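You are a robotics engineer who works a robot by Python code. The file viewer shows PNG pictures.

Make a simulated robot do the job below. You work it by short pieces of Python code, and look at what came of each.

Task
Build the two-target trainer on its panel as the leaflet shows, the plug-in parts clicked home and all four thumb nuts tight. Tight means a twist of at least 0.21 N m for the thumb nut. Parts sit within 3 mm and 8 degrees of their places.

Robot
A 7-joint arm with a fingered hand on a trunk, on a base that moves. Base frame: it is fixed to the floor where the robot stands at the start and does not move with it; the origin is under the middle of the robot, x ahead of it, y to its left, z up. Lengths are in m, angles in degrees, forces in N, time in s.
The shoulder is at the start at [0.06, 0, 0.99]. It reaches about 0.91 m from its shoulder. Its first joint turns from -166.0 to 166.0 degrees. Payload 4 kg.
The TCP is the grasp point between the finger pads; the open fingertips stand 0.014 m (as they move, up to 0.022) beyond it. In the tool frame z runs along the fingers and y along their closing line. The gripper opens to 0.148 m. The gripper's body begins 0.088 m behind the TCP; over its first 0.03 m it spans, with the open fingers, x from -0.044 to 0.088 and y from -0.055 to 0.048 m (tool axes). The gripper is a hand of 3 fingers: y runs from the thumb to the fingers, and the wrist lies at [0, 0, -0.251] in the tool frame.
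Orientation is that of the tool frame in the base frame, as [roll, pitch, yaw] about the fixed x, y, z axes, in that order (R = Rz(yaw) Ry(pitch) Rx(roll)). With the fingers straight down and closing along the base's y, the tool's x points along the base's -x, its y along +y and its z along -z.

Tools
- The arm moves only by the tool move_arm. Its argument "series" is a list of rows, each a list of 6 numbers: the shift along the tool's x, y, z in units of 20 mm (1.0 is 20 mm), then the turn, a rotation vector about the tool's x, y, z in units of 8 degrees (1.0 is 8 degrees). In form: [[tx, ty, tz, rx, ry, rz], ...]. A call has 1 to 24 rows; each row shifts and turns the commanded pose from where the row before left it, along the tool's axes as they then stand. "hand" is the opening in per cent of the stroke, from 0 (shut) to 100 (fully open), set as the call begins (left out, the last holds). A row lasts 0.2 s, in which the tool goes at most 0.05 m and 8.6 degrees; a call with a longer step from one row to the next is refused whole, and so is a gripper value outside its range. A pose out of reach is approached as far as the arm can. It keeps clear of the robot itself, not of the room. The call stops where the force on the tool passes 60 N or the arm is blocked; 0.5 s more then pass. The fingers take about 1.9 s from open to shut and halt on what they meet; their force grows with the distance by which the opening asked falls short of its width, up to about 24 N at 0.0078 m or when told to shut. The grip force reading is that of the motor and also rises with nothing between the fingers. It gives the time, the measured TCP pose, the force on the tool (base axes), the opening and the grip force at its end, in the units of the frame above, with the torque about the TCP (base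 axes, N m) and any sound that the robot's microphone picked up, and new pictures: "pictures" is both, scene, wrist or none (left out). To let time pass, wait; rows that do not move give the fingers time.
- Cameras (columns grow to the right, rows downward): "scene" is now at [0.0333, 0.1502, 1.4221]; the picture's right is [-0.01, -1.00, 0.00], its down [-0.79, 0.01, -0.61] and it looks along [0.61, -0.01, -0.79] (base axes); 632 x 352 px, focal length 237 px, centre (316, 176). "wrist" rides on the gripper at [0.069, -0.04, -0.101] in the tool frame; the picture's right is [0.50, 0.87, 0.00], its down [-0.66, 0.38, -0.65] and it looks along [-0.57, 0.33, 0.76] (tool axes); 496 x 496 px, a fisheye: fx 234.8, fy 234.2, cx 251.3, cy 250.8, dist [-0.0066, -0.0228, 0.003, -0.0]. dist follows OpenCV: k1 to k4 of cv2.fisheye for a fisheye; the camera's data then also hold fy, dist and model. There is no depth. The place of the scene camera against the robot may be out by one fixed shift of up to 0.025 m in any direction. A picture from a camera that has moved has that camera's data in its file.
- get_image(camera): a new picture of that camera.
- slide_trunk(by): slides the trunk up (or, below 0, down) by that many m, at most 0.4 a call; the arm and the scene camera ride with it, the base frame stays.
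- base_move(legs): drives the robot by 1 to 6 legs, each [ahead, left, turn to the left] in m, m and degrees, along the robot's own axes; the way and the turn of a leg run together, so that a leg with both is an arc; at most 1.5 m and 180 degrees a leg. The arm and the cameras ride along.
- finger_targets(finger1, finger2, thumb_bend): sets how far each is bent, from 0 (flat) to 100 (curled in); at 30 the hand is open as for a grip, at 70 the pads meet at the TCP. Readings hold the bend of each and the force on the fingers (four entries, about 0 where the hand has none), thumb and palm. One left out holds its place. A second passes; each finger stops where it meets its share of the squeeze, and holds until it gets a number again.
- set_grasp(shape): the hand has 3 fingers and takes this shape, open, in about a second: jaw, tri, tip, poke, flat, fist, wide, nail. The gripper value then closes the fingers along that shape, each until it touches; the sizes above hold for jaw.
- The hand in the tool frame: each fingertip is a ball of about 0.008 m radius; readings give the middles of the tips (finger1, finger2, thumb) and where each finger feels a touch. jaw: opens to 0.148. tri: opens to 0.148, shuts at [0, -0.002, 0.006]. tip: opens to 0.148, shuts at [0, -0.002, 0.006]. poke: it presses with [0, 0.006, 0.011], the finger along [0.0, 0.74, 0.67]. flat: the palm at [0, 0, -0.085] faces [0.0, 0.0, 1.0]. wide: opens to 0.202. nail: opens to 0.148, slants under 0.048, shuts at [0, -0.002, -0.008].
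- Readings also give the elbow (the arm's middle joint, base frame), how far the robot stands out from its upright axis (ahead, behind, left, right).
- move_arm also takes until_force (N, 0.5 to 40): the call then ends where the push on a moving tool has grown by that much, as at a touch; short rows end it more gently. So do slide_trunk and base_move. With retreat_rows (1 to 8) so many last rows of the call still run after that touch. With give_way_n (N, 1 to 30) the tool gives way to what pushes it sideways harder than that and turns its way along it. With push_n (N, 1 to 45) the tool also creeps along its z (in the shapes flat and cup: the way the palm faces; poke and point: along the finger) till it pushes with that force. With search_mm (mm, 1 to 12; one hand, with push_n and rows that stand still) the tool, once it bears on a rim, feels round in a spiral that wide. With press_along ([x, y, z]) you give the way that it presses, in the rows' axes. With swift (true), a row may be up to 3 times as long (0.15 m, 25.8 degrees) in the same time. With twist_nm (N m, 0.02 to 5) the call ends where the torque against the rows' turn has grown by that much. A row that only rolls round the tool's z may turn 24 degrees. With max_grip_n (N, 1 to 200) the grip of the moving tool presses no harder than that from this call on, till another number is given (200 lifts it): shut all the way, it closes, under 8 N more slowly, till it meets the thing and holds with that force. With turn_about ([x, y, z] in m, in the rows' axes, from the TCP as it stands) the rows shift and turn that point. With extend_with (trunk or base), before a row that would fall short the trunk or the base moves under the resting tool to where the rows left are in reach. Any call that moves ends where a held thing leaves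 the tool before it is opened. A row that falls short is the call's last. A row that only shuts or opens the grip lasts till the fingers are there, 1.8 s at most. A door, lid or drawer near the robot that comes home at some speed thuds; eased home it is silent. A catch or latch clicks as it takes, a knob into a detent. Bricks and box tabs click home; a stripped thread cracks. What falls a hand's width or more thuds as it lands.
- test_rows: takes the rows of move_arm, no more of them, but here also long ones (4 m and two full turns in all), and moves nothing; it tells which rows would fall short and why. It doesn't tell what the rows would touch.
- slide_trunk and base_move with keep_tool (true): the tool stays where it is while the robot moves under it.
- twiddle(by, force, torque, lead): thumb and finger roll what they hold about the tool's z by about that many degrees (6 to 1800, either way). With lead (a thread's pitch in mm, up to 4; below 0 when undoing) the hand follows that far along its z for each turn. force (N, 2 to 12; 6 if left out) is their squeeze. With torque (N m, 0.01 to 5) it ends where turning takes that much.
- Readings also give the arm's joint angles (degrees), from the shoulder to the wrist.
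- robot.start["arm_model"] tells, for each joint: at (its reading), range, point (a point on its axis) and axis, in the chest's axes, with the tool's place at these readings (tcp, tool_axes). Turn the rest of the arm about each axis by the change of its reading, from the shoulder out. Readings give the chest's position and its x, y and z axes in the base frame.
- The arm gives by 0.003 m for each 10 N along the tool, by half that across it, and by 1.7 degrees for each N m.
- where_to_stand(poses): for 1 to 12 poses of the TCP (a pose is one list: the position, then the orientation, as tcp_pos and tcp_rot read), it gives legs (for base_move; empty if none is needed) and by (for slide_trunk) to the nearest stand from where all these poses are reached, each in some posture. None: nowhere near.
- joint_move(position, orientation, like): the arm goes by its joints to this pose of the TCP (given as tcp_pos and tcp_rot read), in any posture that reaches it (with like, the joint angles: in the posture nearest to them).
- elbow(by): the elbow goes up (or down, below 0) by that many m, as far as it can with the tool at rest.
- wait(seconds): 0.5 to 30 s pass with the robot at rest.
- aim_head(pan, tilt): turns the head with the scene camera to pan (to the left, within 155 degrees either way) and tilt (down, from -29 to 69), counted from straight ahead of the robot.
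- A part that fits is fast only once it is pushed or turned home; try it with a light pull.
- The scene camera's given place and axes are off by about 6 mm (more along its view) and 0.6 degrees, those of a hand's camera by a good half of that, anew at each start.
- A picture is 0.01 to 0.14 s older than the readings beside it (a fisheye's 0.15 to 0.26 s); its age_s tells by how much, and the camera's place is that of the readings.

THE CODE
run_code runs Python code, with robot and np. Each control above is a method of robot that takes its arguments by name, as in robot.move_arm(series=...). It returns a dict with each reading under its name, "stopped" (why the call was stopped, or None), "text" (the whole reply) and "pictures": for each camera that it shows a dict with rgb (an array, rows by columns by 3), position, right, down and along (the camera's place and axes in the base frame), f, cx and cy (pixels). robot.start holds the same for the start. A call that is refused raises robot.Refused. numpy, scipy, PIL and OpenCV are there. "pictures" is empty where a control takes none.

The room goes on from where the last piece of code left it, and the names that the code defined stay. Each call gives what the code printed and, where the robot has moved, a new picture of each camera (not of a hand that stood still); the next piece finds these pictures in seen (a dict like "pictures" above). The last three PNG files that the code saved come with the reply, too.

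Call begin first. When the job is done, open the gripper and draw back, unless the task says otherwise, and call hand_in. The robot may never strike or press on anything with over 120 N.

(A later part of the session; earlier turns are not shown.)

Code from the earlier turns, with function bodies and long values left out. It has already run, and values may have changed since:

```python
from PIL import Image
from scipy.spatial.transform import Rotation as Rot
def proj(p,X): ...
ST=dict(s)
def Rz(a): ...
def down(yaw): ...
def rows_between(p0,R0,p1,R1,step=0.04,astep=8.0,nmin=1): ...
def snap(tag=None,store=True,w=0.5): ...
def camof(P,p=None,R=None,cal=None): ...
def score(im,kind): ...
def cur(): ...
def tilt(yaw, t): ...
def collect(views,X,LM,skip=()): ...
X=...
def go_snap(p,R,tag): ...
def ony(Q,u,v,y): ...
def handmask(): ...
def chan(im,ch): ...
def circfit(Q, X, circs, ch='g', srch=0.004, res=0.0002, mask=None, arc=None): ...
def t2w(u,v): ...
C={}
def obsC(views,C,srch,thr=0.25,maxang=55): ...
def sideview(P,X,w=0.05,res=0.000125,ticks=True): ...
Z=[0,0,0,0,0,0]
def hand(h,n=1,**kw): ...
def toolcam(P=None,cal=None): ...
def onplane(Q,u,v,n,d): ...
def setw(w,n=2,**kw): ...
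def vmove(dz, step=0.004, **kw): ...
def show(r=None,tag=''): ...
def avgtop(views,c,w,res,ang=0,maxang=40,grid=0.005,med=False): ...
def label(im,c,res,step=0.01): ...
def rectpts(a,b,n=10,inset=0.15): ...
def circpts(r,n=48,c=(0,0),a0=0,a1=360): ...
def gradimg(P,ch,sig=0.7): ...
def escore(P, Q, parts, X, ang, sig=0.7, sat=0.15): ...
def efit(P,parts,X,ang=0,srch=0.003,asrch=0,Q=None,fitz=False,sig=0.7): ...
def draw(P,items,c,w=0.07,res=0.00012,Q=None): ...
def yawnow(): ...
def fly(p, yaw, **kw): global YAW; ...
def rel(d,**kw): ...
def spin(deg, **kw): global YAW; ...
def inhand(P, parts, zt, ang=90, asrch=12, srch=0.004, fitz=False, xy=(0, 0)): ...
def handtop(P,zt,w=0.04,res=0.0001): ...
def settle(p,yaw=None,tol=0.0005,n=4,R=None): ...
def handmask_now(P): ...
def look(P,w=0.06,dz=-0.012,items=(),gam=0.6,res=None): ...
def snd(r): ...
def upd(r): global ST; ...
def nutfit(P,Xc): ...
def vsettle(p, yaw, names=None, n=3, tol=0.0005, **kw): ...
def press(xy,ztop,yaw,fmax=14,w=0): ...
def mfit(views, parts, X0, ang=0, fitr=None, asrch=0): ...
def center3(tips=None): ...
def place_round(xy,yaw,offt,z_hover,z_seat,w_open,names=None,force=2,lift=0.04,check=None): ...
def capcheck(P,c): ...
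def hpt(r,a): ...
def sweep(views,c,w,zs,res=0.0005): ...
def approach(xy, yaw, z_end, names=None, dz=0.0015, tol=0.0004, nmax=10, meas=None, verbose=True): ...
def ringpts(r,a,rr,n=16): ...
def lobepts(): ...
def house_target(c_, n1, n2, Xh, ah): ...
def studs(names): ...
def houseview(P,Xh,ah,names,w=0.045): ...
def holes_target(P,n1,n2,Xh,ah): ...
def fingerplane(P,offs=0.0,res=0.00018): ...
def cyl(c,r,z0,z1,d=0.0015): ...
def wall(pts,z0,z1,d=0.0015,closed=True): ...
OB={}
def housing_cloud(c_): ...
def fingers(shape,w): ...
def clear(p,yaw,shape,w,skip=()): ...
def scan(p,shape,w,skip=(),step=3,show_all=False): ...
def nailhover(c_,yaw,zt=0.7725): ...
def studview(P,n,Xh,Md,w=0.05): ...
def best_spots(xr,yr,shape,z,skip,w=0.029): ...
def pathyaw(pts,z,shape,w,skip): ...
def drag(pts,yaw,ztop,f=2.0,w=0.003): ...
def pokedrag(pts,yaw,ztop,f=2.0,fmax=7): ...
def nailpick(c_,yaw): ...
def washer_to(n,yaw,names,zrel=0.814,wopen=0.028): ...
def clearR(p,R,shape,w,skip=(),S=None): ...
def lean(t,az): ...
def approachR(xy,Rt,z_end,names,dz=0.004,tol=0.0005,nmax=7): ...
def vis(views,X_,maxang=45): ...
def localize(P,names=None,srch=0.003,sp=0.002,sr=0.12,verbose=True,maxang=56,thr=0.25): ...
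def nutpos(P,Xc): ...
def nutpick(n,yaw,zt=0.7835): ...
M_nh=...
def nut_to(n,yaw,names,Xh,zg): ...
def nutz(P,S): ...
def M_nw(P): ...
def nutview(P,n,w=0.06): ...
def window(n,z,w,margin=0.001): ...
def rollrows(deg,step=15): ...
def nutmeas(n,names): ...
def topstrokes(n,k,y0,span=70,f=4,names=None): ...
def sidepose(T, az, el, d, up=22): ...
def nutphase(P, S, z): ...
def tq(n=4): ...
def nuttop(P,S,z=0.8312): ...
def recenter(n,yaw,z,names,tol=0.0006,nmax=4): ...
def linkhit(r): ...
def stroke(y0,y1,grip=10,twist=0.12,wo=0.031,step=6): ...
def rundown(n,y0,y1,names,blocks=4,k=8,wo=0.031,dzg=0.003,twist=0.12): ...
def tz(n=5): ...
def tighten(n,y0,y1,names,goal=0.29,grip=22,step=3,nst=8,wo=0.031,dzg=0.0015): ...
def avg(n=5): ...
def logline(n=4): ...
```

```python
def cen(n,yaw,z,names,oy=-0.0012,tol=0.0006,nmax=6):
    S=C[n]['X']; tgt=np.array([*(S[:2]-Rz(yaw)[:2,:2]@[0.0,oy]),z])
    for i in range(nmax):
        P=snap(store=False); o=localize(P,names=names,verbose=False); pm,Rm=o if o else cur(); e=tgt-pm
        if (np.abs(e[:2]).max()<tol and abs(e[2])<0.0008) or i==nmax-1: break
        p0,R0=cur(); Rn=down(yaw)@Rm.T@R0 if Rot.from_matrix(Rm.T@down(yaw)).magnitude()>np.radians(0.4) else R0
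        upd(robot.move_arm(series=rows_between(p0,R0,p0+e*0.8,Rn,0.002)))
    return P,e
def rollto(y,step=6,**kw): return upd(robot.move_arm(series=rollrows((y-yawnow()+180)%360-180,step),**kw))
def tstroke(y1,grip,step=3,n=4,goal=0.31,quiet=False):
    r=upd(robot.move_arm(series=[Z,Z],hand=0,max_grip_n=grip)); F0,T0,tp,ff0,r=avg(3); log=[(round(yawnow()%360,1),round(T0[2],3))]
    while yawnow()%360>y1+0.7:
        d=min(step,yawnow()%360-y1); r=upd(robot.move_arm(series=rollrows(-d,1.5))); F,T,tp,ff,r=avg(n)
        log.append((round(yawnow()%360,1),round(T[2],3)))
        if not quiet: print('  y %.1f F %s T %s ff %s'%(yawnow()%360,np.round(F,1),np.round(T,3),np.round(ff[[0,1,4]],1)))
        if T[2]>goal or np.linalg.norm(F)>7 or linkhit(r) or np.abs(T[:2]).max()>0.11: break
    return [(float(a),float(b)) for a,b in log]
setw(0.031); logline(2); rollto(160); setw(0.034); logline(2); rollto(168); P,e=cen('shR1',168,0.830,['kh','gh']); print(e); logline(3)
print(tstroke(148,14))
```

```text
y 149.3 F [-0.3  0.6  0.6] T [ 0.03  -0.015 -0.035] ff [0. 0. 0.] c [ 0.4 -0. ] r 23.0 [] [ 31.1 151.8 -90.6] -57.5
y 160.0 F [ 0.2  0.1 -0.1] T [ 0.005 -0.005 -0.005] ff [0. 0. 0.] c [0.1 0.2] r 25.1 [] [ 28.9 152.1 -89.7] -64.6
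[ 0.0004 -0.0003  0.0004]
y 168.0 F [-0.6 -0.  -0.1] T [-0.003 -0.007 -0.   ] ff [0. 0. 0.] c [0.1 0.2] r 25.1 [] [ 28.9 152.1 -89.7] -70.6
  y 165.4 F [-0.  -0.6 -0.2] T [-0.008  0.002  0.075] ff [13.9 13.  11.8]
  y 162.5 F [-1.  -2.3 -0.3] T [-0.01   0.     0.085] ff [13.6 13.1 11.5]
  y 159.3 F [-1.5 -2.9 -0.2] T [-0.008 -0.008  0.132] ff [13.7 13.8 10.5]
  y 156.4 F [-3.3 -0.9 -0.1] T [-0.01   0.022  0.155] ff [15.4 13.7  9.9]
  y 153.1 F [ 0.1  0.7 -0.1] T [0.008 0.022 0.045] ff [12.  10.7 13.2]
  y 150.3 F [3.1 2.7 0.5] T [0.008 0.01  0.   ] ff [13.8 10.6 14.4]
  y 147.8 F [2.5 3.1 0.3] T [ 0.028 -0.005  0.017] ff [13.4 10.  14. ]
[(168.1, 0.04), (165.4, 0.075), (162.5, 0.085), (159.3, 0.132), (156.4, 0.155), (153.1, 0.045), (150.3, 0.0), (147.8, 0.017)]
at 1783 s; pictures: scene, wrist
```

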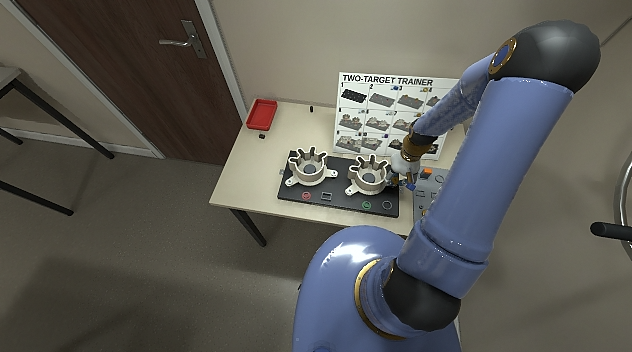

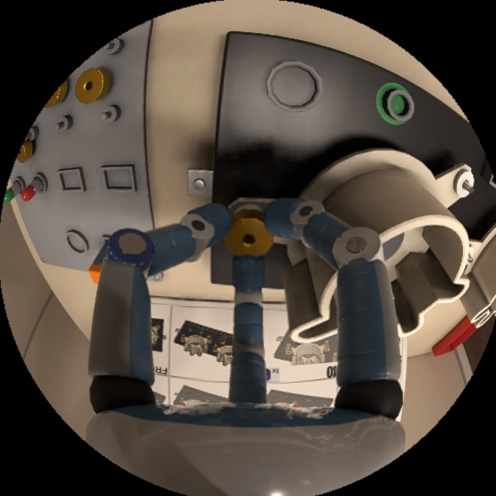

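```python
rollto(150); setw(0.031); rollto(160); setw(0.036); vmove(0.010,0.003); show()
from scipy import ndimage as ndi
def nutpolar(P,n,z=None,r0=0.008,r1=0.018):
    Q=camof(P,*P['pose']); S=C[n]['X']; z=z or 0.8278
    th=np.radians(np.arange(0,360,1.)); rr=np.arange(r0,r1,0.0001)
    pts=np.stack([S[0]+np.outer(rr,np.cos(th)),S[1]+np.outer(rr,np.sin(th)),np.full((len(rr),360),z)],-1)
    uv=proj(Q,pts.reshape(-1,3)); im=P['rgb'].astype(float)
    out=np.stack([ndi.map_coordinates(im[...,k],[uv[:,1],uv[:,0]],order=3) for k in range(3)],-1).reshape(len(rr),360,3)
    return rr,out
acc=[]
for i in range(4):
    P=snap(store=False); localize(P,names=['kh','gh']); rr,o=nutpolar(P,'shR1',r1=0.020); acc.append(o)
o=np.mean(acc,0); im=np.clip(255*(np.clip(o,0,255)/180.)**0.8,0,255).astype(np.uint8)
Image.fromarray(im).resize((1440,480),Image.BICUBIC).save('a.png')
Image.fromarray(np.clip(P['rgb'][185:275,205:295]*1.6,0,255).astype(np.uint8)).resize((900,900),Image.LANCZOS).save('b.png')
```

```text
t 1787.5 p [ 0.5151 -0.0936  0.8405] rpy [180.   -0.1 160.1] F [0.0, 0.5, -0.1] T [-0.03, -0.01, 0.03] w 0.0369 gf 0.1 ff [0.1, 0.1, 0.1, 0.0, 0.1, 0.1] stop None {}
loc d(mm) [ 0.66 -0.17 -0.14] rot [-0.01 -0.    0.  ] {'kh': [0.0, 0.0], 'gh': [-0.0, -0.0]}
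loc d(mm) [ 0.65 -0.18 -0.15] rot [-0.01 -0.   -0.  ] {'kh': [0.0, 0.0], 'gh': [-0.0, -0.0]}
loc d(mm) [ 0.65 -0.18 -0.15] rot [-0.01 -0.   -0.  ] {'kh': [0.0, 0.0], 'gh': [-0.0, 0.0]}
loc d(mm) [ 0.65 -0.18 -0.14] rot [-0. -0. -0.] {'kh': [0.0, 0.0], 'gh': [-0.0, 0.0]}
at 1790 s; pictures: scene, wrist, a.png, b.png
```

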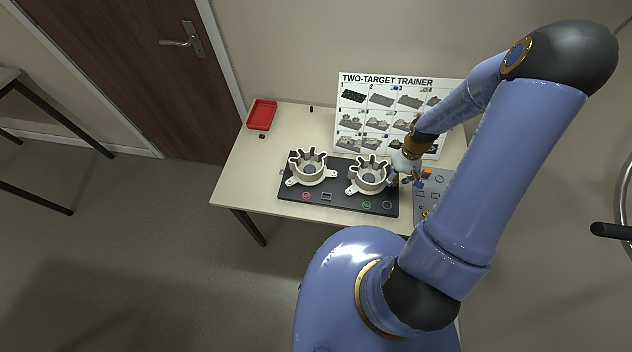

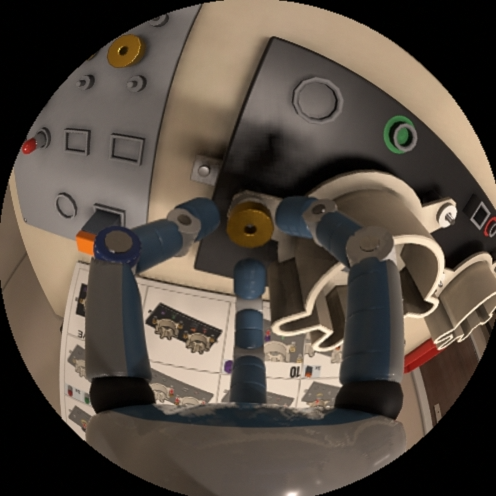

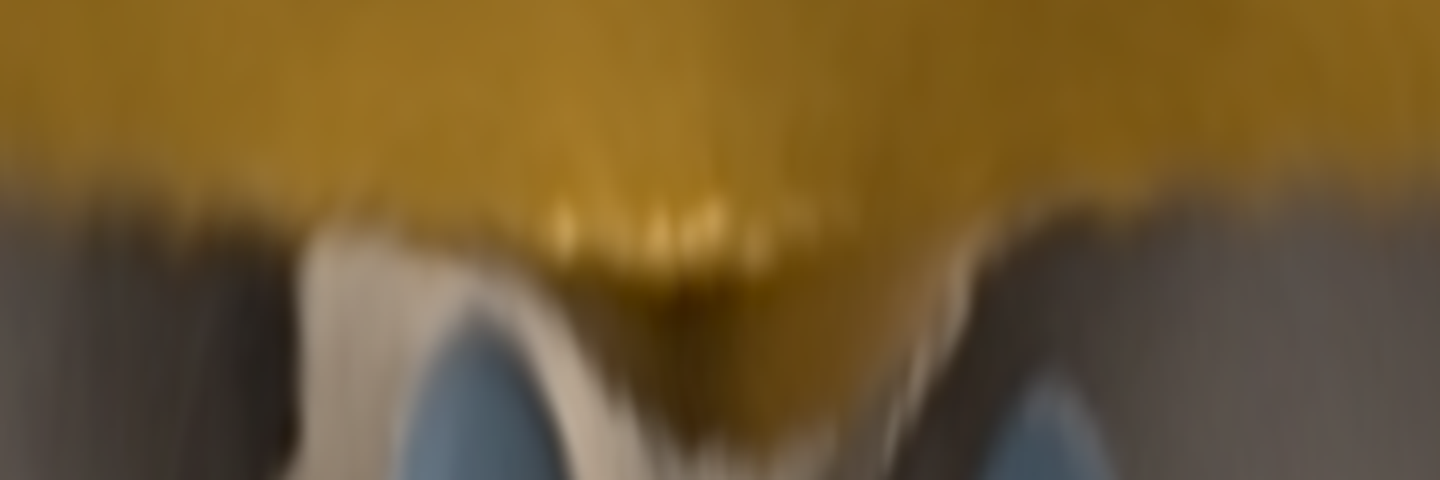

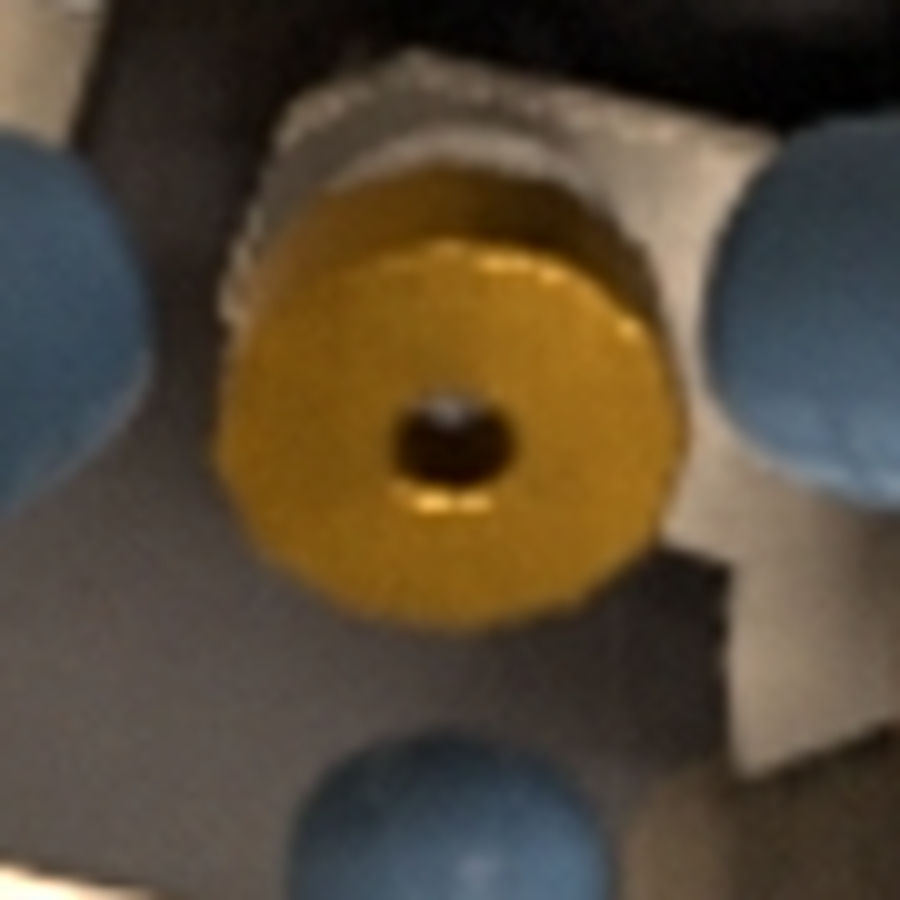

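```python
def edgefit(rr,o,caz,half=105,Ns=(8,10,12,14,16,20,24),verbose=True):
    # brass-ness: red minus blue
    b=(o[...,0]-o[...,2])/(o[...,0]+o[...,2]+30)*0.5+(o[...,0]-o[...,2])/200.
    b=ndi.gaussian_filter(b,(1.5,1.0),mode=('nearest','wrap'))
    az=(np.arange(-half,half+1)+int(round(caz+180)))
    R=[]
    for a in az:
        p=b[:,a%360]; i0=np.searchsorted(rr,0.0105); i1=np.searchsorted(rr,0.0165)
        hi=p[:i0].mean(); lo=np.median(p[i1-12:i1]); t=(hi+lo)/2; k=np.where(p[i0-10:i1]<t)[0]
        if len(k)==0: R.append(np.nan); continue
        k=k[0]+i0-10; R.append(rr[k-1]+(p[k-1]-t)/(p[k-1]-p[k])*0.0001)
    R=np.array(R)*1000; ok=np.isfinite(R); th=np.radians(az); out={}
    for N in Ns:
        A=np.c_[np.ones_like(th),np.cos(th),np.sin(th),np.cos(2*th),np.sin(2*th),np.cos(3*th),np.sin(3*th),np.cos(N*th),np.sin(N*th)]
        c=np.linalg.lstsq(A[ok],R[ok],rcond=None)[0]; out[N]=(np.hypot(c[-2],c[-1]),np.degrees(np.arctan2(c[-1],c[-2]))/N%(360/N),np.std(R[ok]-A[ok]@c),np.nanmean(R))
        if verbose: print(N,np.round(out[N],3))
    return out
for o_ in acc[:1]: edgefit(rr,o_,190)
for o_ in acc: print(edgefit(rr,o_,190,Ns=(12,),verbose=False))
```

```text
8 [ 0.04  18.126  0.116 13.126]
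10 [ 0.026 28.025  0.118 13.126]
12 [ 0.13  14.145  0.078 13.126]
14 [ 0.04  23.278  0.116 13.126]
16 [ 0.015 11.002  0.118 13.126]
20 [ 0.015  4.536  0.118 13.126]
24 [ 0.024  1.053  0.118 13.126]
{12: (np.float64(0.1296395064100188), np.float64(14.144617990555767), np.float64(0.07812034026177363), np.float64(13.126138571831534))}
{12: (np.float64(0.13958077269433786), np.float64(14.021506084268788), np.float64(0.08058433906820024), np.float64(13.12060236044594))}
{12: (np.float64(0.1413276212674828), np.float64(14.209408666374797), np.float64(0.08116619586191351), np.float64(13.134527663829827))}
{12: (np.float64(0.1249179679025413), np.float64(13.732660688830704), np.float64(0.07425164860272014), np.float64(13.119450402867786))}
at 1790 s; pictures: none, as the robot has not moved
```

```python
def phase(n,names,k=3,z=None):
    acc=[]
    for i in range(k):
        P=snap(store=False); localize(P,names=names,verbose=False)
        if z is None: z,sc=nutz(P,C[n]['X'])
        rr,o=nutpolar(P,n,z=z,r1=0.020); acc.append(o)
    o=edgefit(rr,np.mean(acc,0),yawnow()+30,Ns=(12,),verbose=False)[12]
    return round(float(o[1]),1),round(float(o[0]),3),round(float(z),4)
NM={'shR1':['kh','gh'],'shR2':['gh','kh','sw'],'shL2':['rh','sw'],'shL1':['rh','gh','sw']}
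print(phase('shR1',NM['shR1']))
setw(0.031); cen('shR1',163,0.834,NM['shR1']); cen('shR1',163,0.8305,NM['shR1']); logline(2)
for y in (168,171,173):
    rollto(y,2); F,T,r=logline(2)
    if r.get('touch') and any(t is not None for t in r['touch']): break
print(tstroke(150,200,step=2.5,goal=0.30))
```

```text
(14.0, 0.139, 0.8278)
y 162.7 F [0.2 0.2 0.6] T [0.005 0.015 0.015] ff [0. 0. 0.] c [0.5 0.2] r 23.1 [] [ 33.1 151.8 -92.6] -66.8
y 168.4 F [ 0.2 -0.4  0.1] T [-0.01  0.01  0.02] ff [0. 0. 0.] c [0.5 0.2] r 23.1 [] [ 33.1 151.8 -92.6] -70.6
y 171.0 F [-0.2  0.1  0.1] T [0.02  0.02  0.005] ff [0. 0. 0.] c [0.5 0.2] r 23.1 [] [ 33.1 151.8 -92.6] -72.4
y 173.0 F [-0.2 -0.1 -0.6] T [-0.01   0.005 -0.005] ff [0.  0.1 0. ] c [0.5 0.2] r 23.1 [] [ 33.1 151.8 -92.6] -73.8
  y 170.7 F [-0.7 -0.6  0.2] T [-0.02   0.002  0.128] ff [22.7 20.9 20.8]
  y 168.4 F [-0.6 -0.5  0.4] T [0.005 0.008 0.238] ff [23.5 21.6 21.1]
  y 165.3 F [-0.2 -5.2  0.4] T [ 0.04  -0.002  0.143] ff [25.9 22.3 18. ]
  y 162.7 F [ 2.2 -5.9 -0.1] T [ 0.032  0.01  -0.045] ff [26.7 24.2 14.5]
  y 160.4 F [-0.2 -5.  -0.1] T [ 0.008  0.022 -0.023] ff [27.6 23.1 13.8]
  y 158.1 F [-0.3 -5.4 -0.2] T [ 0.002 -0.012  0.118] ff [28.2 22.6 12.7]
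  y 155.7 F [-1.3 -5.2  0.3] T [0.003 0.002 0.18 ] ff [28.2 22.8 11.6]
  y 153.2 F [-1.1 -5.   0.2] T [-0.02   0.002  0.19 ] ff [28.  23.9 11. ]
  y 150.7 F [-2.5 -4.8  0.3] T [-0.045  0.005  0.14 ] ff [26.9 24.9  9.6]
[(173.0, 0.053), (170.7, 0.128), (168.4, 0.238), (165.3, 0.143), (162.7, -0.045), (160.4, -0.023), (158.1, 0.118), (155.7, 0.18), (153.2, 0.19), (150.7, 0.14)]
at 1828 s; pictures: scene, wrist
```

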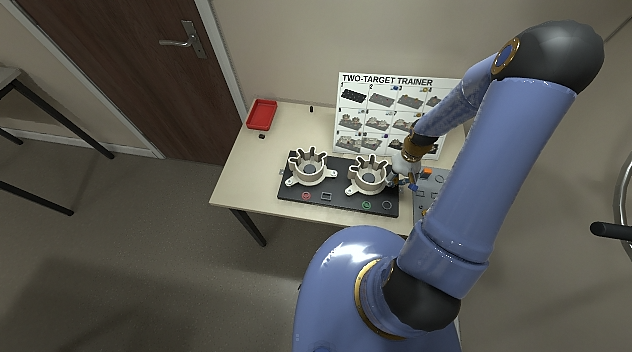

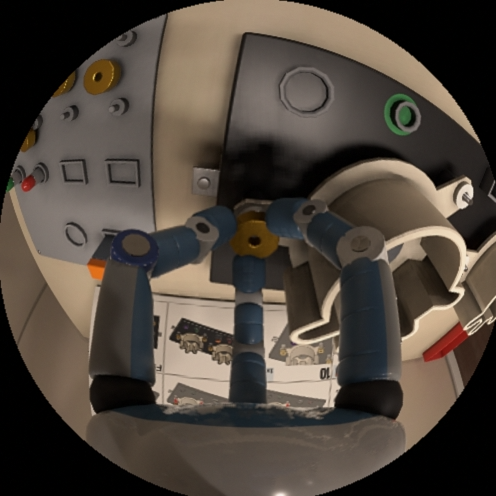

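```python
def release(y=160,up=0.010):
    rollto(yawnow()%360+2,2); setw(0.031); rollto(y); setw(0.036); vmove(up,0.004)
release(); print(phase('shR1',NM['shR1']))
print(robot.start.keys()); print({k:v for k,v in robot.start.items() if k not in('pictures','arm_model','text')})
```

```text
(10.1, 0.133, 0.8278)
dict_keys(['stopped', 'text', 't', 'tcp_pos', 'tcp_rot', 'force', 'torque', 'width', 'gripper_force', 'shape', 'bend', 'finger forces', 'fingertips', 'joint angles', 'elbow', 'trunk travel left (down, up)', 'robot x, y, heading', 'stands out', 'chest position', 'chest axes', 'head pan, tilt', 'pictures', 'arm_model'])
{'stopped': None, 't': 0.0, 'tcp_pos': [0.3331, -0.2147, 1.1043], 'tcp_rot': [-180.0, 0.0, 179.9], 'force': [-0.1, -0.8, 0.7], 'torque': [0.02, 0.03, -0.02], 'width': 0.1481, 'gripper_force': 0.2, 'shape': 'jaw', 'bend': [30.0, 30.0, 30.0], 'finger forces': [0.0, 0.0, 0.0, 0.1, 0.1, 0.0], 'fingertips': [[0.071, 0.0415, 0.0056], [-0.0704, 0.0406, 0.0056], [0.0006, -0.0819, 0.0055]], 'joint angles': [-1.8, -3.0, -37.9, 94.1, -1.9, 88.2, -126.0], 'elbow': [0.0725, -0.0227, 1.3301], 'trunk travel left (down, up)': [-0.425, 0.165], 'robot x, y, heading': [0.0001, -0.002, -0.2], 'stands out': [0.416, 0.285, 0.329, 0.305], 'chest position': [0.0003, 0.0004, 0.9906], 'chest axes': [[1.0, 0.0, 0.0], [0.0, 1.0, 0.0], [0.0, 0.0, 1.0]], 'head pan, tilt': [-0.5, 52.6]}
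at 1835 s; pictures: scene, wrist
```

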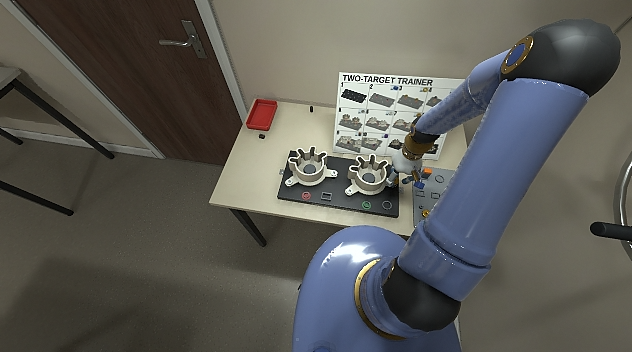

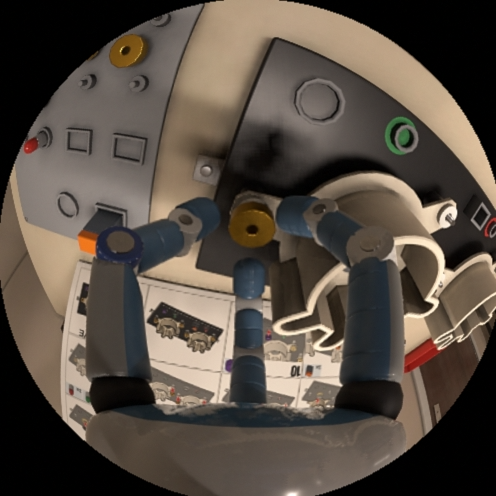

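```python
def fstroke(n,y0,y1,step=3,twist=0.30,z=0.8305,ym=162,grip=200):
    setw(0.031); cen(n,ym,z+0.003,NM[n],nmax=3); cen(n,ym,z,NM[n]); rollto(y0,3); F,T,tp,ff,r=avg(2)
    if any(t is not None for t in (r.get('touch') or [])): print('touch at start',r['touch'],F)
    r=upd(robot.move_arm(series=[Z],hand=0,max_grip_n=grip)); T0=r['torque'][2]
    r=upd(robot.move_arm(series=rollrows(y1-y0,step),twist_nm=twist)); 
    L=[r['torque'][2]]+[upd(robot.move_arm(series=[Z]))['torque'][2] for _ in range(5)]
    print('T0',T0,'end yaw %.1f'%(yawnow()%360),'stop',r['stopped'],'T',L,'F',r['force'],'Txy',r['torque'][:2],'ff',np.round(r['finger forces'],0))
    release(ym); ph=phase(n,NM[n]); print('phase',ph); return ph
fstroke('shR1',172,160)
```

```text
T0 -0.01 end yaw 160.7 stop None T [0.23, 0.24, 0.26, 0.32, 0.26, 0.25] F [2.3, -0.4, -0.1] Txy [-0.02, 0.01] ff [25. 21.  0.  0. 24.  0.]
phase (6.0, 0.125, 0.8276)
at 1854 s; pictures: scene, wrist
```

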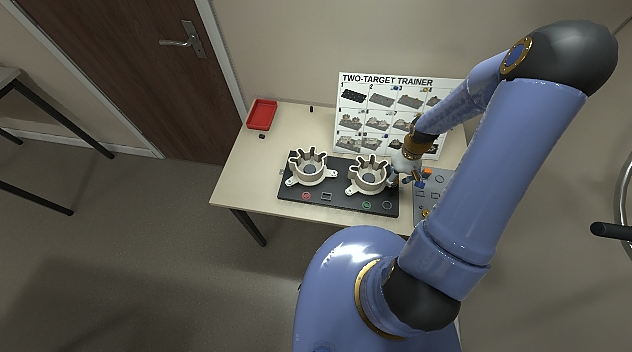

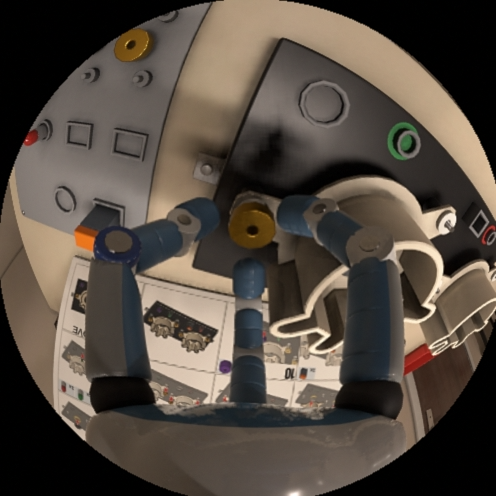

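```python
def y0for(ph,lo,hi,want=12):
    c=[y for y in np.arange(lo,hi+0.1,0.5)]
    return float(min(c,key=lambda y:abs(((y-ph-want)+15)%30-15)-0.15*(y-lo)))
ph=6.0
for k in range(2):
    y0=y0for(ph,160,173); print('y0',y0)
    ph=fstroke('shR1',y0,max(149,y0-18),twist=0.32)[0]
```

```text
y0 168.0
T0 0.0 end yaw 150.5 stop None T [0.3, 0.33, 0.26, 0.3, 0.33, 0.29] F [1.8, -3.4, 0.7] Txy [0.0, 0.0] ff [24. 22.  0.  0. 25.  0.]
phase (26.5, 0.126, 0.828)
y0 160.0
T0 -0.02 end yaw 149.6 stop None T [0.14, 0.15, 0.21, 0.23, 0.25, 0.26] F [-1.3, -0.5, 1.2] Txy [0.04, 0.08] ff [26. 21.  0.  0. 23.  0.]
phase (25.8, 0.112, 0.8274)
at 1890 s; pictures: scene, wrist
```

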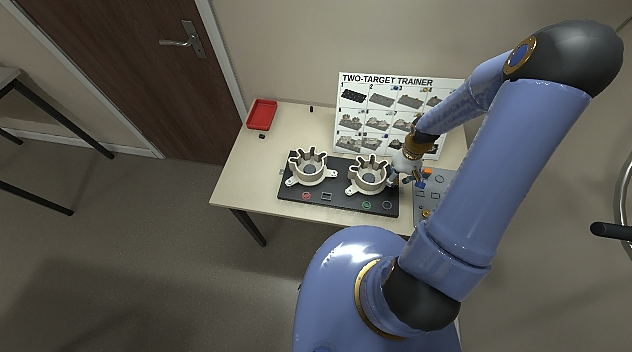

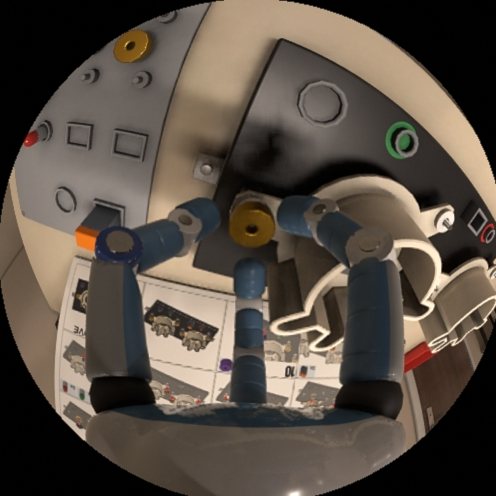

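```python
print(list(OB.keys()))
OB.pop('n1',None)
YAW=yawnow()%360
vmove(0.895-cur()[0][2],0.015); 
fly([X['n2'][0],X['n2'][1],0.895],111); show(); print(ST['elbow'],ST['joint angles'])
P=snap(store=False)
```

```text
['peg0', 'peg1', 'peg2', 'peg3', 'peg4', 'peg5', 'peg6', 'peg7', 'h1', 'h2', 'h3', 'h4', 'h5', 'h6', 'sw', 'red', 'green', 'n1', 'n2', 'n3', 'n4', 'knob', 'HR', 'HL']
 t 1892.7 p [ 0.4104 -0.1973  0.8941] rpy [-179.8   -0.   111.1] F [0.2, 0.5, -0.2] T [-0.02, 0.03, -0.01] w 0.0352 gf 0.1 ff [0.0, 0.0, 0.1, 0.0, 0.0, 0.0] stop None {}
[0.2712, -0.1068, 1.4246] [45.5, 25.3, 8.1, 130.6, -8.6, 24.7, -51.5]
at 1893 s; pictures: scene, wrist
```

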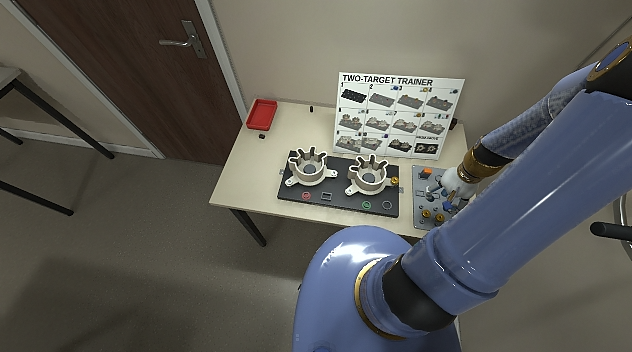

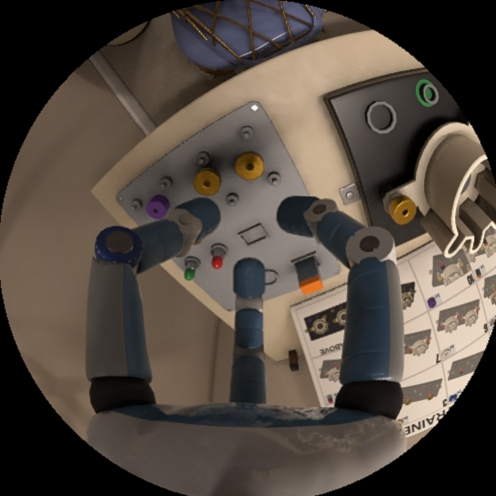

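```python
print(X['n2'], clear([*X['n2'][:2],0.7835],111,'tip',0.035,('n2',)))
o=nutpick('n2',111)
if o:
    P,zg=o; Xh,_,sc,Q=inhand(P,M_nh,0.7822-zg,0,0,srch=0.003); print(Xh,sc,zg)
```

```text
[ 0.411  -0.198   0.7775] (np.float64(0.008028122769391488), 'peg5')
nut [ 0.4094 -0.1977  0.7775]
 t 1901.0 p [ 0.4098 -0.1982  0.7838] rpy [-179.8   -0.   110.8] F [0.2, 0.9, 0.0] T [-0.01, -0.01, -0.02] w 0.0353 gf 0.1 ff [0.1, 0.0, 0.1, 0.0, 0.0, 0.0] stop None {}
 t 1902.4 p [ 0.4103 -0.198   0.7838] rpy [-179.9   -0.   110.9] F [-0.2, 0.3, -0.5] T [-0.06, -0.03, 0.02] w 0.0241 gf 7.8 ff [7.5, 7.4, 0.0, 0.0, 7.3, 0.0] stop None {'mean force': [-0.02, 0.15, 0.17], 'touch': [[0.0107, 0.0073, 0.0065], [-0.0118, 0.0054, 0.006], [-0.0003, -0.0144, 0.006]]}
 t 1905.4 p [ 0.4077 -0.1974  0.8334] rpy [-179.9    0.   110.8] F [-0.1, 0.8, -0.4] T [-0.01, -0.02, 0.02] w 0.0237 gf 8.3 ff [6.4, 6.3, 0.1, 0.1, 7.3, 0.1] stop None {'mean force': [-0.07, 0.24, -0.68], 'touch': [[0.0123, 0.0071, 0.0065], [-0.0127, 0.0067, 0.0061], [0.0004, -0.0139, 0.0051]]}
(array([ 0.0007, -0.0006]), np.float64(0.019008271776355883))
[ 0.0008  0.0005 -0.0016] 1.2049913113790929 0.783822752423438
at 1905 s; pictures: scene, wrist, b.png
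```

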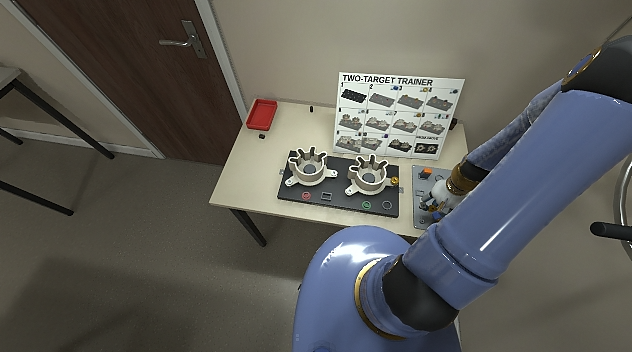

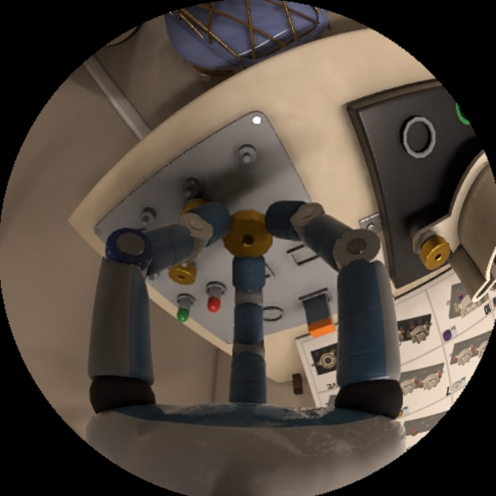

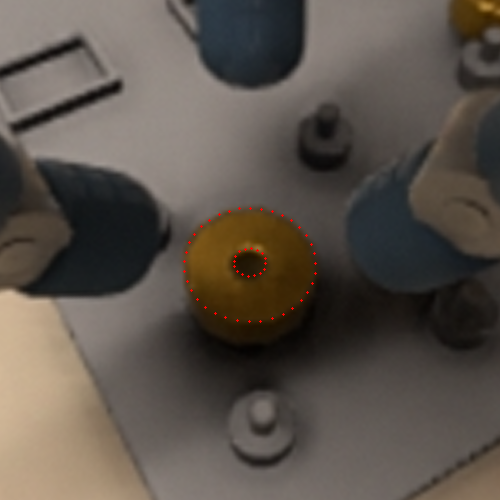

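```python
OB.pop('n2',None)
r=nut_to('shR2',168,NM['shR2'],Xh,zg)
```

```text
in hand [ 0.0008  0.0005 -0.0016]
loc d(mm) [ 0.15 -0.21  0.02] rot [-0.   -0.    0.01] {'gh': [0.0, -0.0], 'kh': [-0.0, 0.0]}
  appr [-0.62  0.13] h 21.8 [-0.23, -0.05, -0.51] [6.9 7.  0.1 0.1 7.4 0. ]
  appr [-0.18 -0.81] h 11.7 [-0.04, -0.43, -0.65] [6.9 7.1 0.1 0.  7.4 0. ]
  appr [0.45 0.94] h 7.3 [-0.33, 0.26, -0.69] [7.  7.  0.1 0.  7.3 0. ]
  appr [ 0.33 -0.9 ] h 3.3 [0.54, -0.19, -0.72] [7.  7.  0.  0.1 7.4 0.1]
  appr [-0.93  0.46] h 0.4 [0.21, 0.09, -0.55] [7.  7.  0.1 0.1 7.4 0.1]
  appr [0.61 0.37] h 0.2 [-0.17, -0.07, -0.4] [6.9 7.1 0.1 0.  7.4 0. ]
  appr [ 0.55 -0.74] h -0.1 [-0.04, 0.24, -0.27] [7.  6.9 0.1 0.1 7.4 0.1]
  appr [-0.56 -0.78] h 0.4 [0.01, 0.12, -0.88] [7.  7.1 0.  0.  7.4 0. ]
  appr [-0.02  0.44] h -0.4 [0.03, 0.08, -0.62] [6.9 7.  0.  0.  7.4 0.1]
 t 1923.4 p [0.4783 0.0648 0.8375] rpy [179.9   0.1 168. ] F [-0.6, 0.5, 0.9] T [0.01, 0.01, -0.04] w 0.024 gf 8.1 ff [7.6, 6.8, 0.0, 0.0, 7.5, 0.0] stop stopped in row 10: the force on the tool changed by as much as was asked; the commanded pose now lies on the row's line, as far along as the tool got {'touch': [[0.0113, 0.0066, 0.0064], [-0.0123, 0.0064, 0.0063], [-0.0012, -0.0138, 0.0049]], 'stopped in row 10': "the force on the tool changed by as much as was asked; the commanded pose now lies on the row's line, as far along as the tool got"}
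loc d(mm) [ 0.43 -0.29  0.01] rot [ 0. -0.  0.] {'gh': [-0.0, 0.0], 'kh': [0.0, -0.0]}
pose [0.4788 0.0645 0.8375] target [0.4787 0.0658] ztip 0.840322752423438
at 1924 s; pictures: scene, wrist, a.png
```

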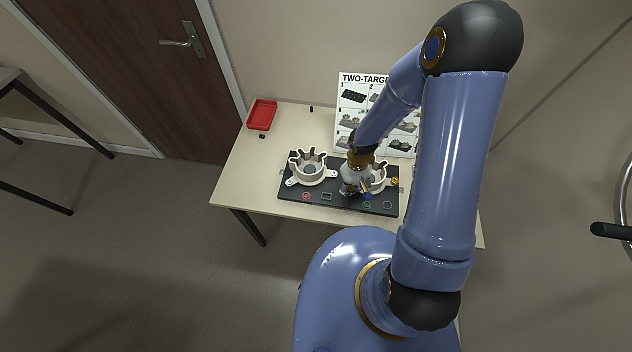

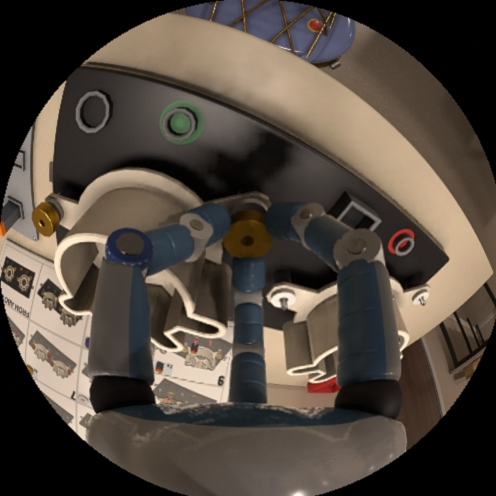

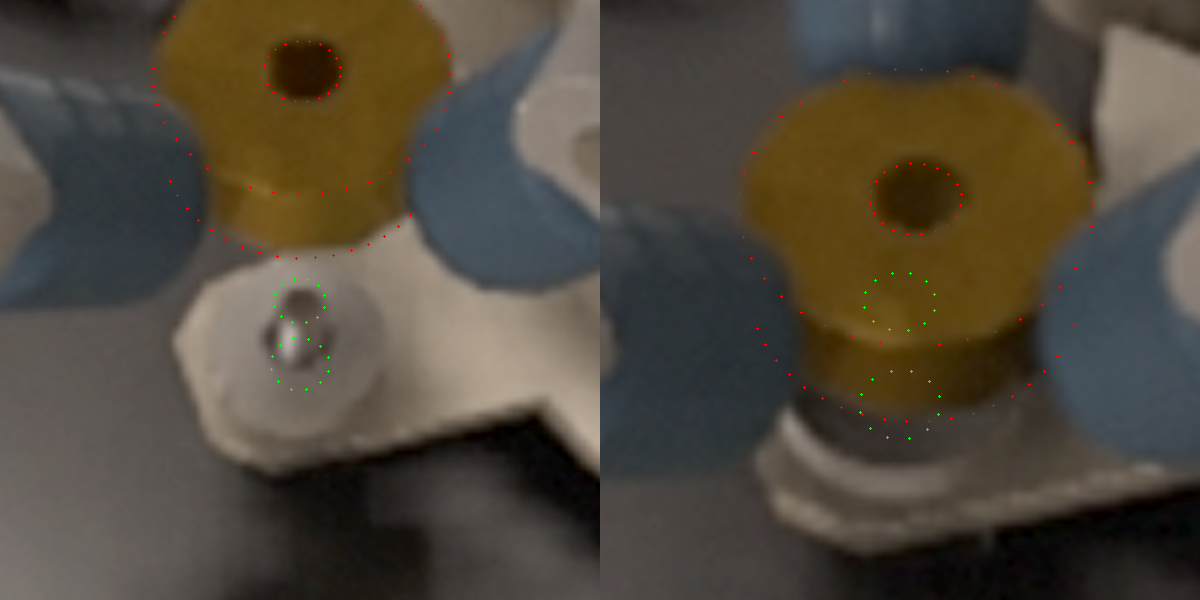

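```python
logline(4)
for k in range(4):
    r=vmove(-0.0015,0.0005,until_force=3); F,T,r2=logline(4); print('   z',cur()[0],r['stopped'] is not None)
    if F[2]>2.0 or np.linalg.norm(F[:2])>3: break
P=snap(store=False); o=localize(P,names=NM['shR2']); print(o[0]); print(nutz(P,C['shR2']['X']))
Image.fromarray(nutview(P,'shR2')).save('a.png')
```

```text
y 168.0 F [-0.6  0.2  0.6] T [0.01  0.003 0.01 ] ff [7.6 6.9 7.6] c [ 0.2 -0.2] r 18.9 [[12.6, 7.0, 5.8], [-12.0, 7.4, 5.3], [0.3, -12.2, 4.5]] [ 30.8 148.1 -90.9] -42.8
y 168.0 F [-0.8 -0.5 -0.8] T [-0.018  0.015 -0.002] ff [7.  7.1 8.4] c [ 1.2 -0.3] r 18.8 [[12.2, 6.9, 5.4], [-11.8, 7.5, 6.1], [0.1, -12.9, 5.4]] [ 32.7 147.7 -93.9] -42.6
   z [0.4777 0.066  0.836 ] False
y 168.0 F [-3.  -0.6 -0.7] T [0.002 0.062 0.012] ff [8.  5.6 8.2] c [0.6 0. ] r 19.1 [[11.7, 6.4, 6.1], [-10.8, 7.4, 6.3], [-0.2, -13.4, 6.4]] [ 30.8 147.8 -92. ] -42.6
   z [0.4791 0.0658 0.8346] False
loc d(mm) [ 0.48 -0.19  0.16] rot [-0.    0.   -0.01] {'gh': [-0.0, 0.1], 'kh': [-0.0, -0.1]}
[0.4786 0.0649 0.8339]
(np.float64(0.8315999999999985), np.float64(1.2260881283017677))
nut top 0.8316 1.23
at 1930 s; pictures: scene, wrist, a.png
```

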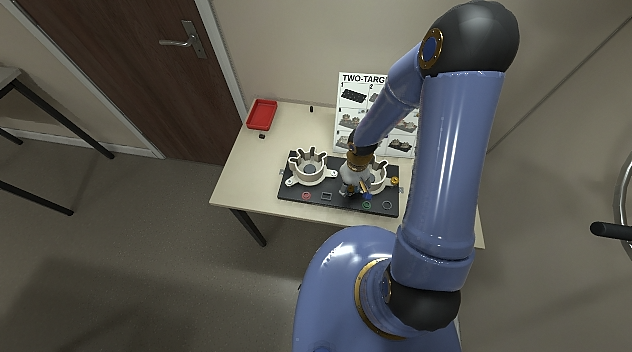

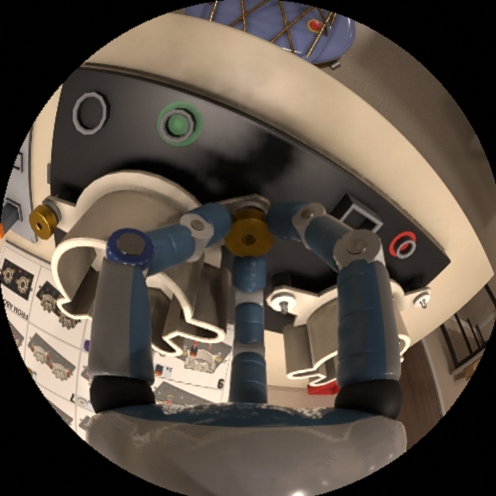

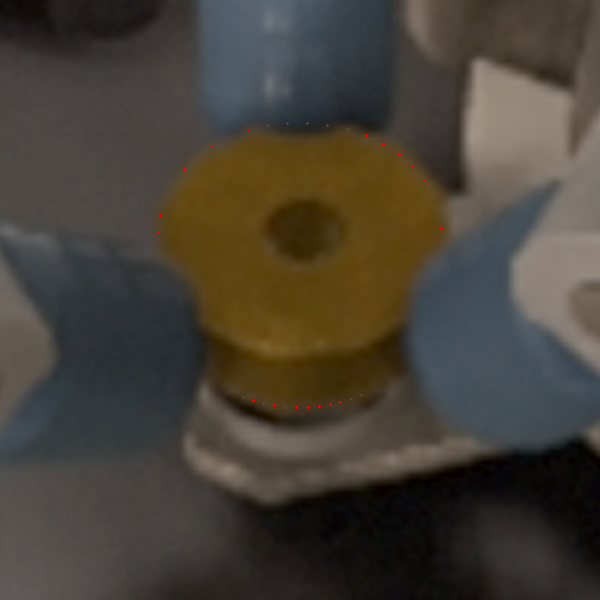

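```python
p0,R0=cur(); upd(robot.move_arm(series=rows_between(p0,R0,p0+[-0.0006,0,0],R0,0.001))); logline(4)
for k in range(3):
    r=vmove(-0.0007,0.0005,until_force=4); F,T,r2=logline(4); print('   z',cur()[0],r['stopped'] is not None)
    if F[2]>2.0 or np.linalg.norm(F[:2])>4: break
rollto(173,3); logline(3); rollto(159,3); logline(3)
setw(0.031); logline(3)
P,z,sc=nutmeas('shR2',NM['shR2']); print(z,sc); Image.fromarray(nutview(P,'shR2')).save('a.png')
```

```text
y 168.0 F [-3.8 -0.2 -1.3] T [0.015 0.032 0.02 ] ff [7.9 6.  7.5] c [0.6 0. ] r 19.1 [[11.8, 7.3, 6.6], [-11.6, 6.9, 6.2], [0.2, -14.1, 5.4]] [ 30.8 147.8 -92. ] -42.7
y 168.0 F [-3.9  0.1 -0.1] T [-0.002  0.028  0.012] ff [8.2 6.2 7.7] c [0.6 0. ] r 19.1 [[12.5, 7.4, 5.6], [-10.5, 7.7, 6.4], [0.4, -13.6, 5.6]] [ 30.8 147.8 -92. ] -42.6
   z [0.4783 0.0646 0.8336] False
y 167.9 F [-1.7 -0.1  0.4] T [ 0.027 -0.002  0.002] ff [7.8 7.  7.6] c [0.6 0. ] r 19.1 [[11.9, 6.7, 5.7], [-11.5, 6.9, 6.7], [0.1, -14.3, 4.8]] [ 30.8 147.8 -92. ] -42.5
   z [0.4785 0.0648 0.8338] False
y 168.0 F [-2.7 -0.2  2.6] T [0.008 0.015 0.023] ff [8.5 6.5 7.9] c [0.6 0. ] r 19.1 [[12.2, 7.2, 6.4], [-10.8, 6.9, 6.1], [0.2, -14.2, 4.6]] [ 30.8 147.8 -92. ] -42.5
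   z [0.4785 0.0646 0.8335] False
y 172.7 F [-0.8 -0.   0.5] T [ 0.013  0.003 -0.013] ff [7.5 7.4 7.2] c [-0.2 -0.2] r 18.9 [[10.6, 6.8, 5.8], [-12.3, 5.4, 5.8], [-0.3, -13.3, 4.9]] [ 32.  150.8 -89.8] -45.6
y 159.3 F [-0.4 -0.1  1.7] T [-0.007 -0.017  0.017] ff [7.7 7.4 7.6] c [ 0.  -0.2] r 18.9 [[11.1, 7.4, 6.2], [-12.0, 5.8, 6.1], [-0.7, -14.5, 4.8]] [ 29.9 148.4 -90.4] -36.9
y 159.3 F [-0.3 -0.1 -0.2] T [-0.013 -0.003 -0.013] ff [0.1 0.1 0. ] c [-0.3  0.1] r 23.2 [] [ 29.1 147.7 -88.8] -36.9
0.8317999999999984 1.316094552612284
nut top 0.8318 1.32
at 1944 s; pictures: scene, wrist, a.png
```

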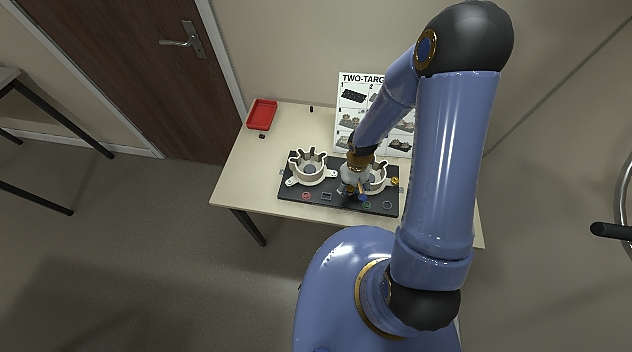

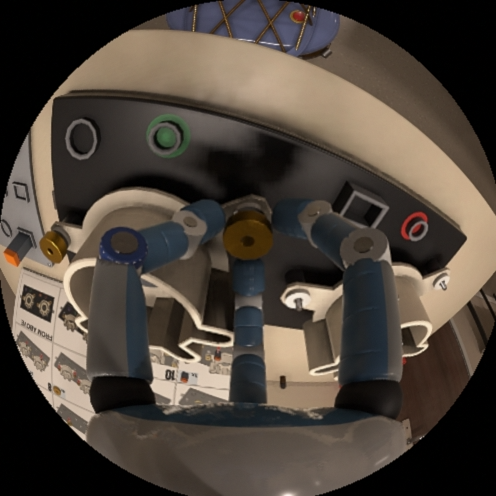

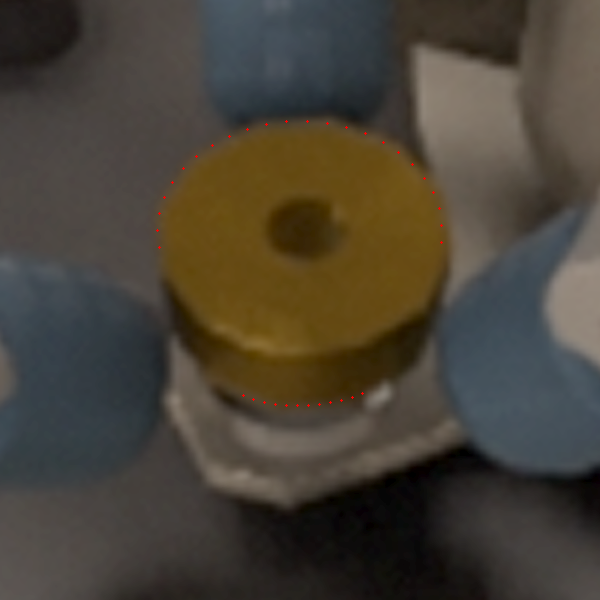

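```python
def probe(ys):
    for y in ys:
        r=rollto(y,2,twist_nm=0.08); F,T,tp,ff,r2=avg(2); t=[t for t in (r2.get('touch') or []) if t is not None]
        print('  y %.1f'%(yawnow()%360),np.round(F,1),np.round(T,2),np.round(ff[[0,1,4]],1),t,r['stopped'])
        if t or r['stopped']: return yawnow()%360
cen('shR2',165,0.833,NM['shR2'])
probe([159,157,155]); probe([172,175,177])
```

```text
y 158.9 [-0.1 -0.   0.2] [ 0.02 -0.02  0.  ] [0. 0. 0.] [] None
  y 156.9 [ 0.  -0.3  0.1] [0.01 0.01 0.03] [0. 0. 0.] [] None
  y 155.3 [-0.8 -0.  -0.1] [-0.01  0.02 -0.02] [0.  0.  0.1] [] None
  y 171.8 [0.6 0.  0.2] [-0.01 -0.   -0.03] [0. 0. 0.] [] None
  y 175.0 [ 0.2 -0.2  0.4] [ 0.02 -0.02  0.02] [0. 0. 0.] [] None
  y 176.9 [-0.1  0.1  0.3] [0.01 0.02 0.02] [0. 0. 0.] [] None
at 1955 s; pictures: scene, wrist
```

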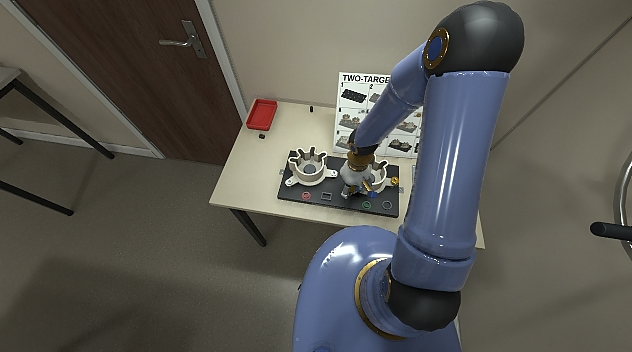

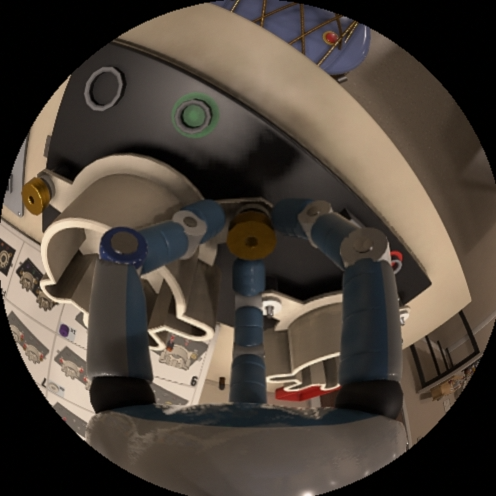

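```python
def rundown(n,y0,y1,names,blocks=4,k=8,wo=0.031,dzg=0.003,twist=0.12,oy=-0.0007):
    S=C[n]['X']; tot=0
    for b in range(blocks):
        P,z,sc=nutmeas(n,names)
        P,e=cen(n,y0,z+dzg-0.0005,names,oy=oy,nmax=5)
        T=[]
        for i in range(k):
            s_=stroke(y0,y1,wo=wo,twist=twist); T.append(s_['T']); tot+=y0-s_['y']
            tch=[t for t in (ST.get('touch') or []) if t is not None]
            if s_['stop'] or s_['hit'] or s_['hit2'] or s_['hit3'] or np.linalg.norm(s_['F'])>6 or tch:
                print('  event',s_,tch)
                if s_['stop'] or np.linalg.norm(s_['F'])>6: print('top',z,'turned',tot,T); return s_
                break
        print('top %.4f sc %.2f err %s turned %.0f T %.3f t %.0f'%(z,sc,np.round(e*1000,1),tot,np.mean(T),ST['t']),np.round(ST['elbow'],2))
s_=rundown('shR2',176,156,NM['shR2'],blocks=5)
```

```text
top 0.8322 sc 1.22 err [-0.1 -0.4  0. ] turned 159 T 0.020 t 1992 [0.37 0.   1.38]
top 0.8316 sc 1.22 err [-0.2 -0.3  0.2] turned 318 T 0.028 t 2030 [0.37 0.   1.38]
top 0.8316 sc 1.17 err [ 0.4  0.1 -0.7] turned 478 T 0.024 t 2066 [0.37 0.01 1.39]
top 0.8310 sc 1.19 err [-0.3 -0.  -0.3] turned 638 T 0.019 t 2103 [0.37 0.   1.39]
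top 0.8298 sc 1.24 err [ 0.2 -0.2 -0.4] turned 796 T 0.020 t 2138 [0.37 0.   1.38]
at 2137 s; pictures: scene, wrist
```

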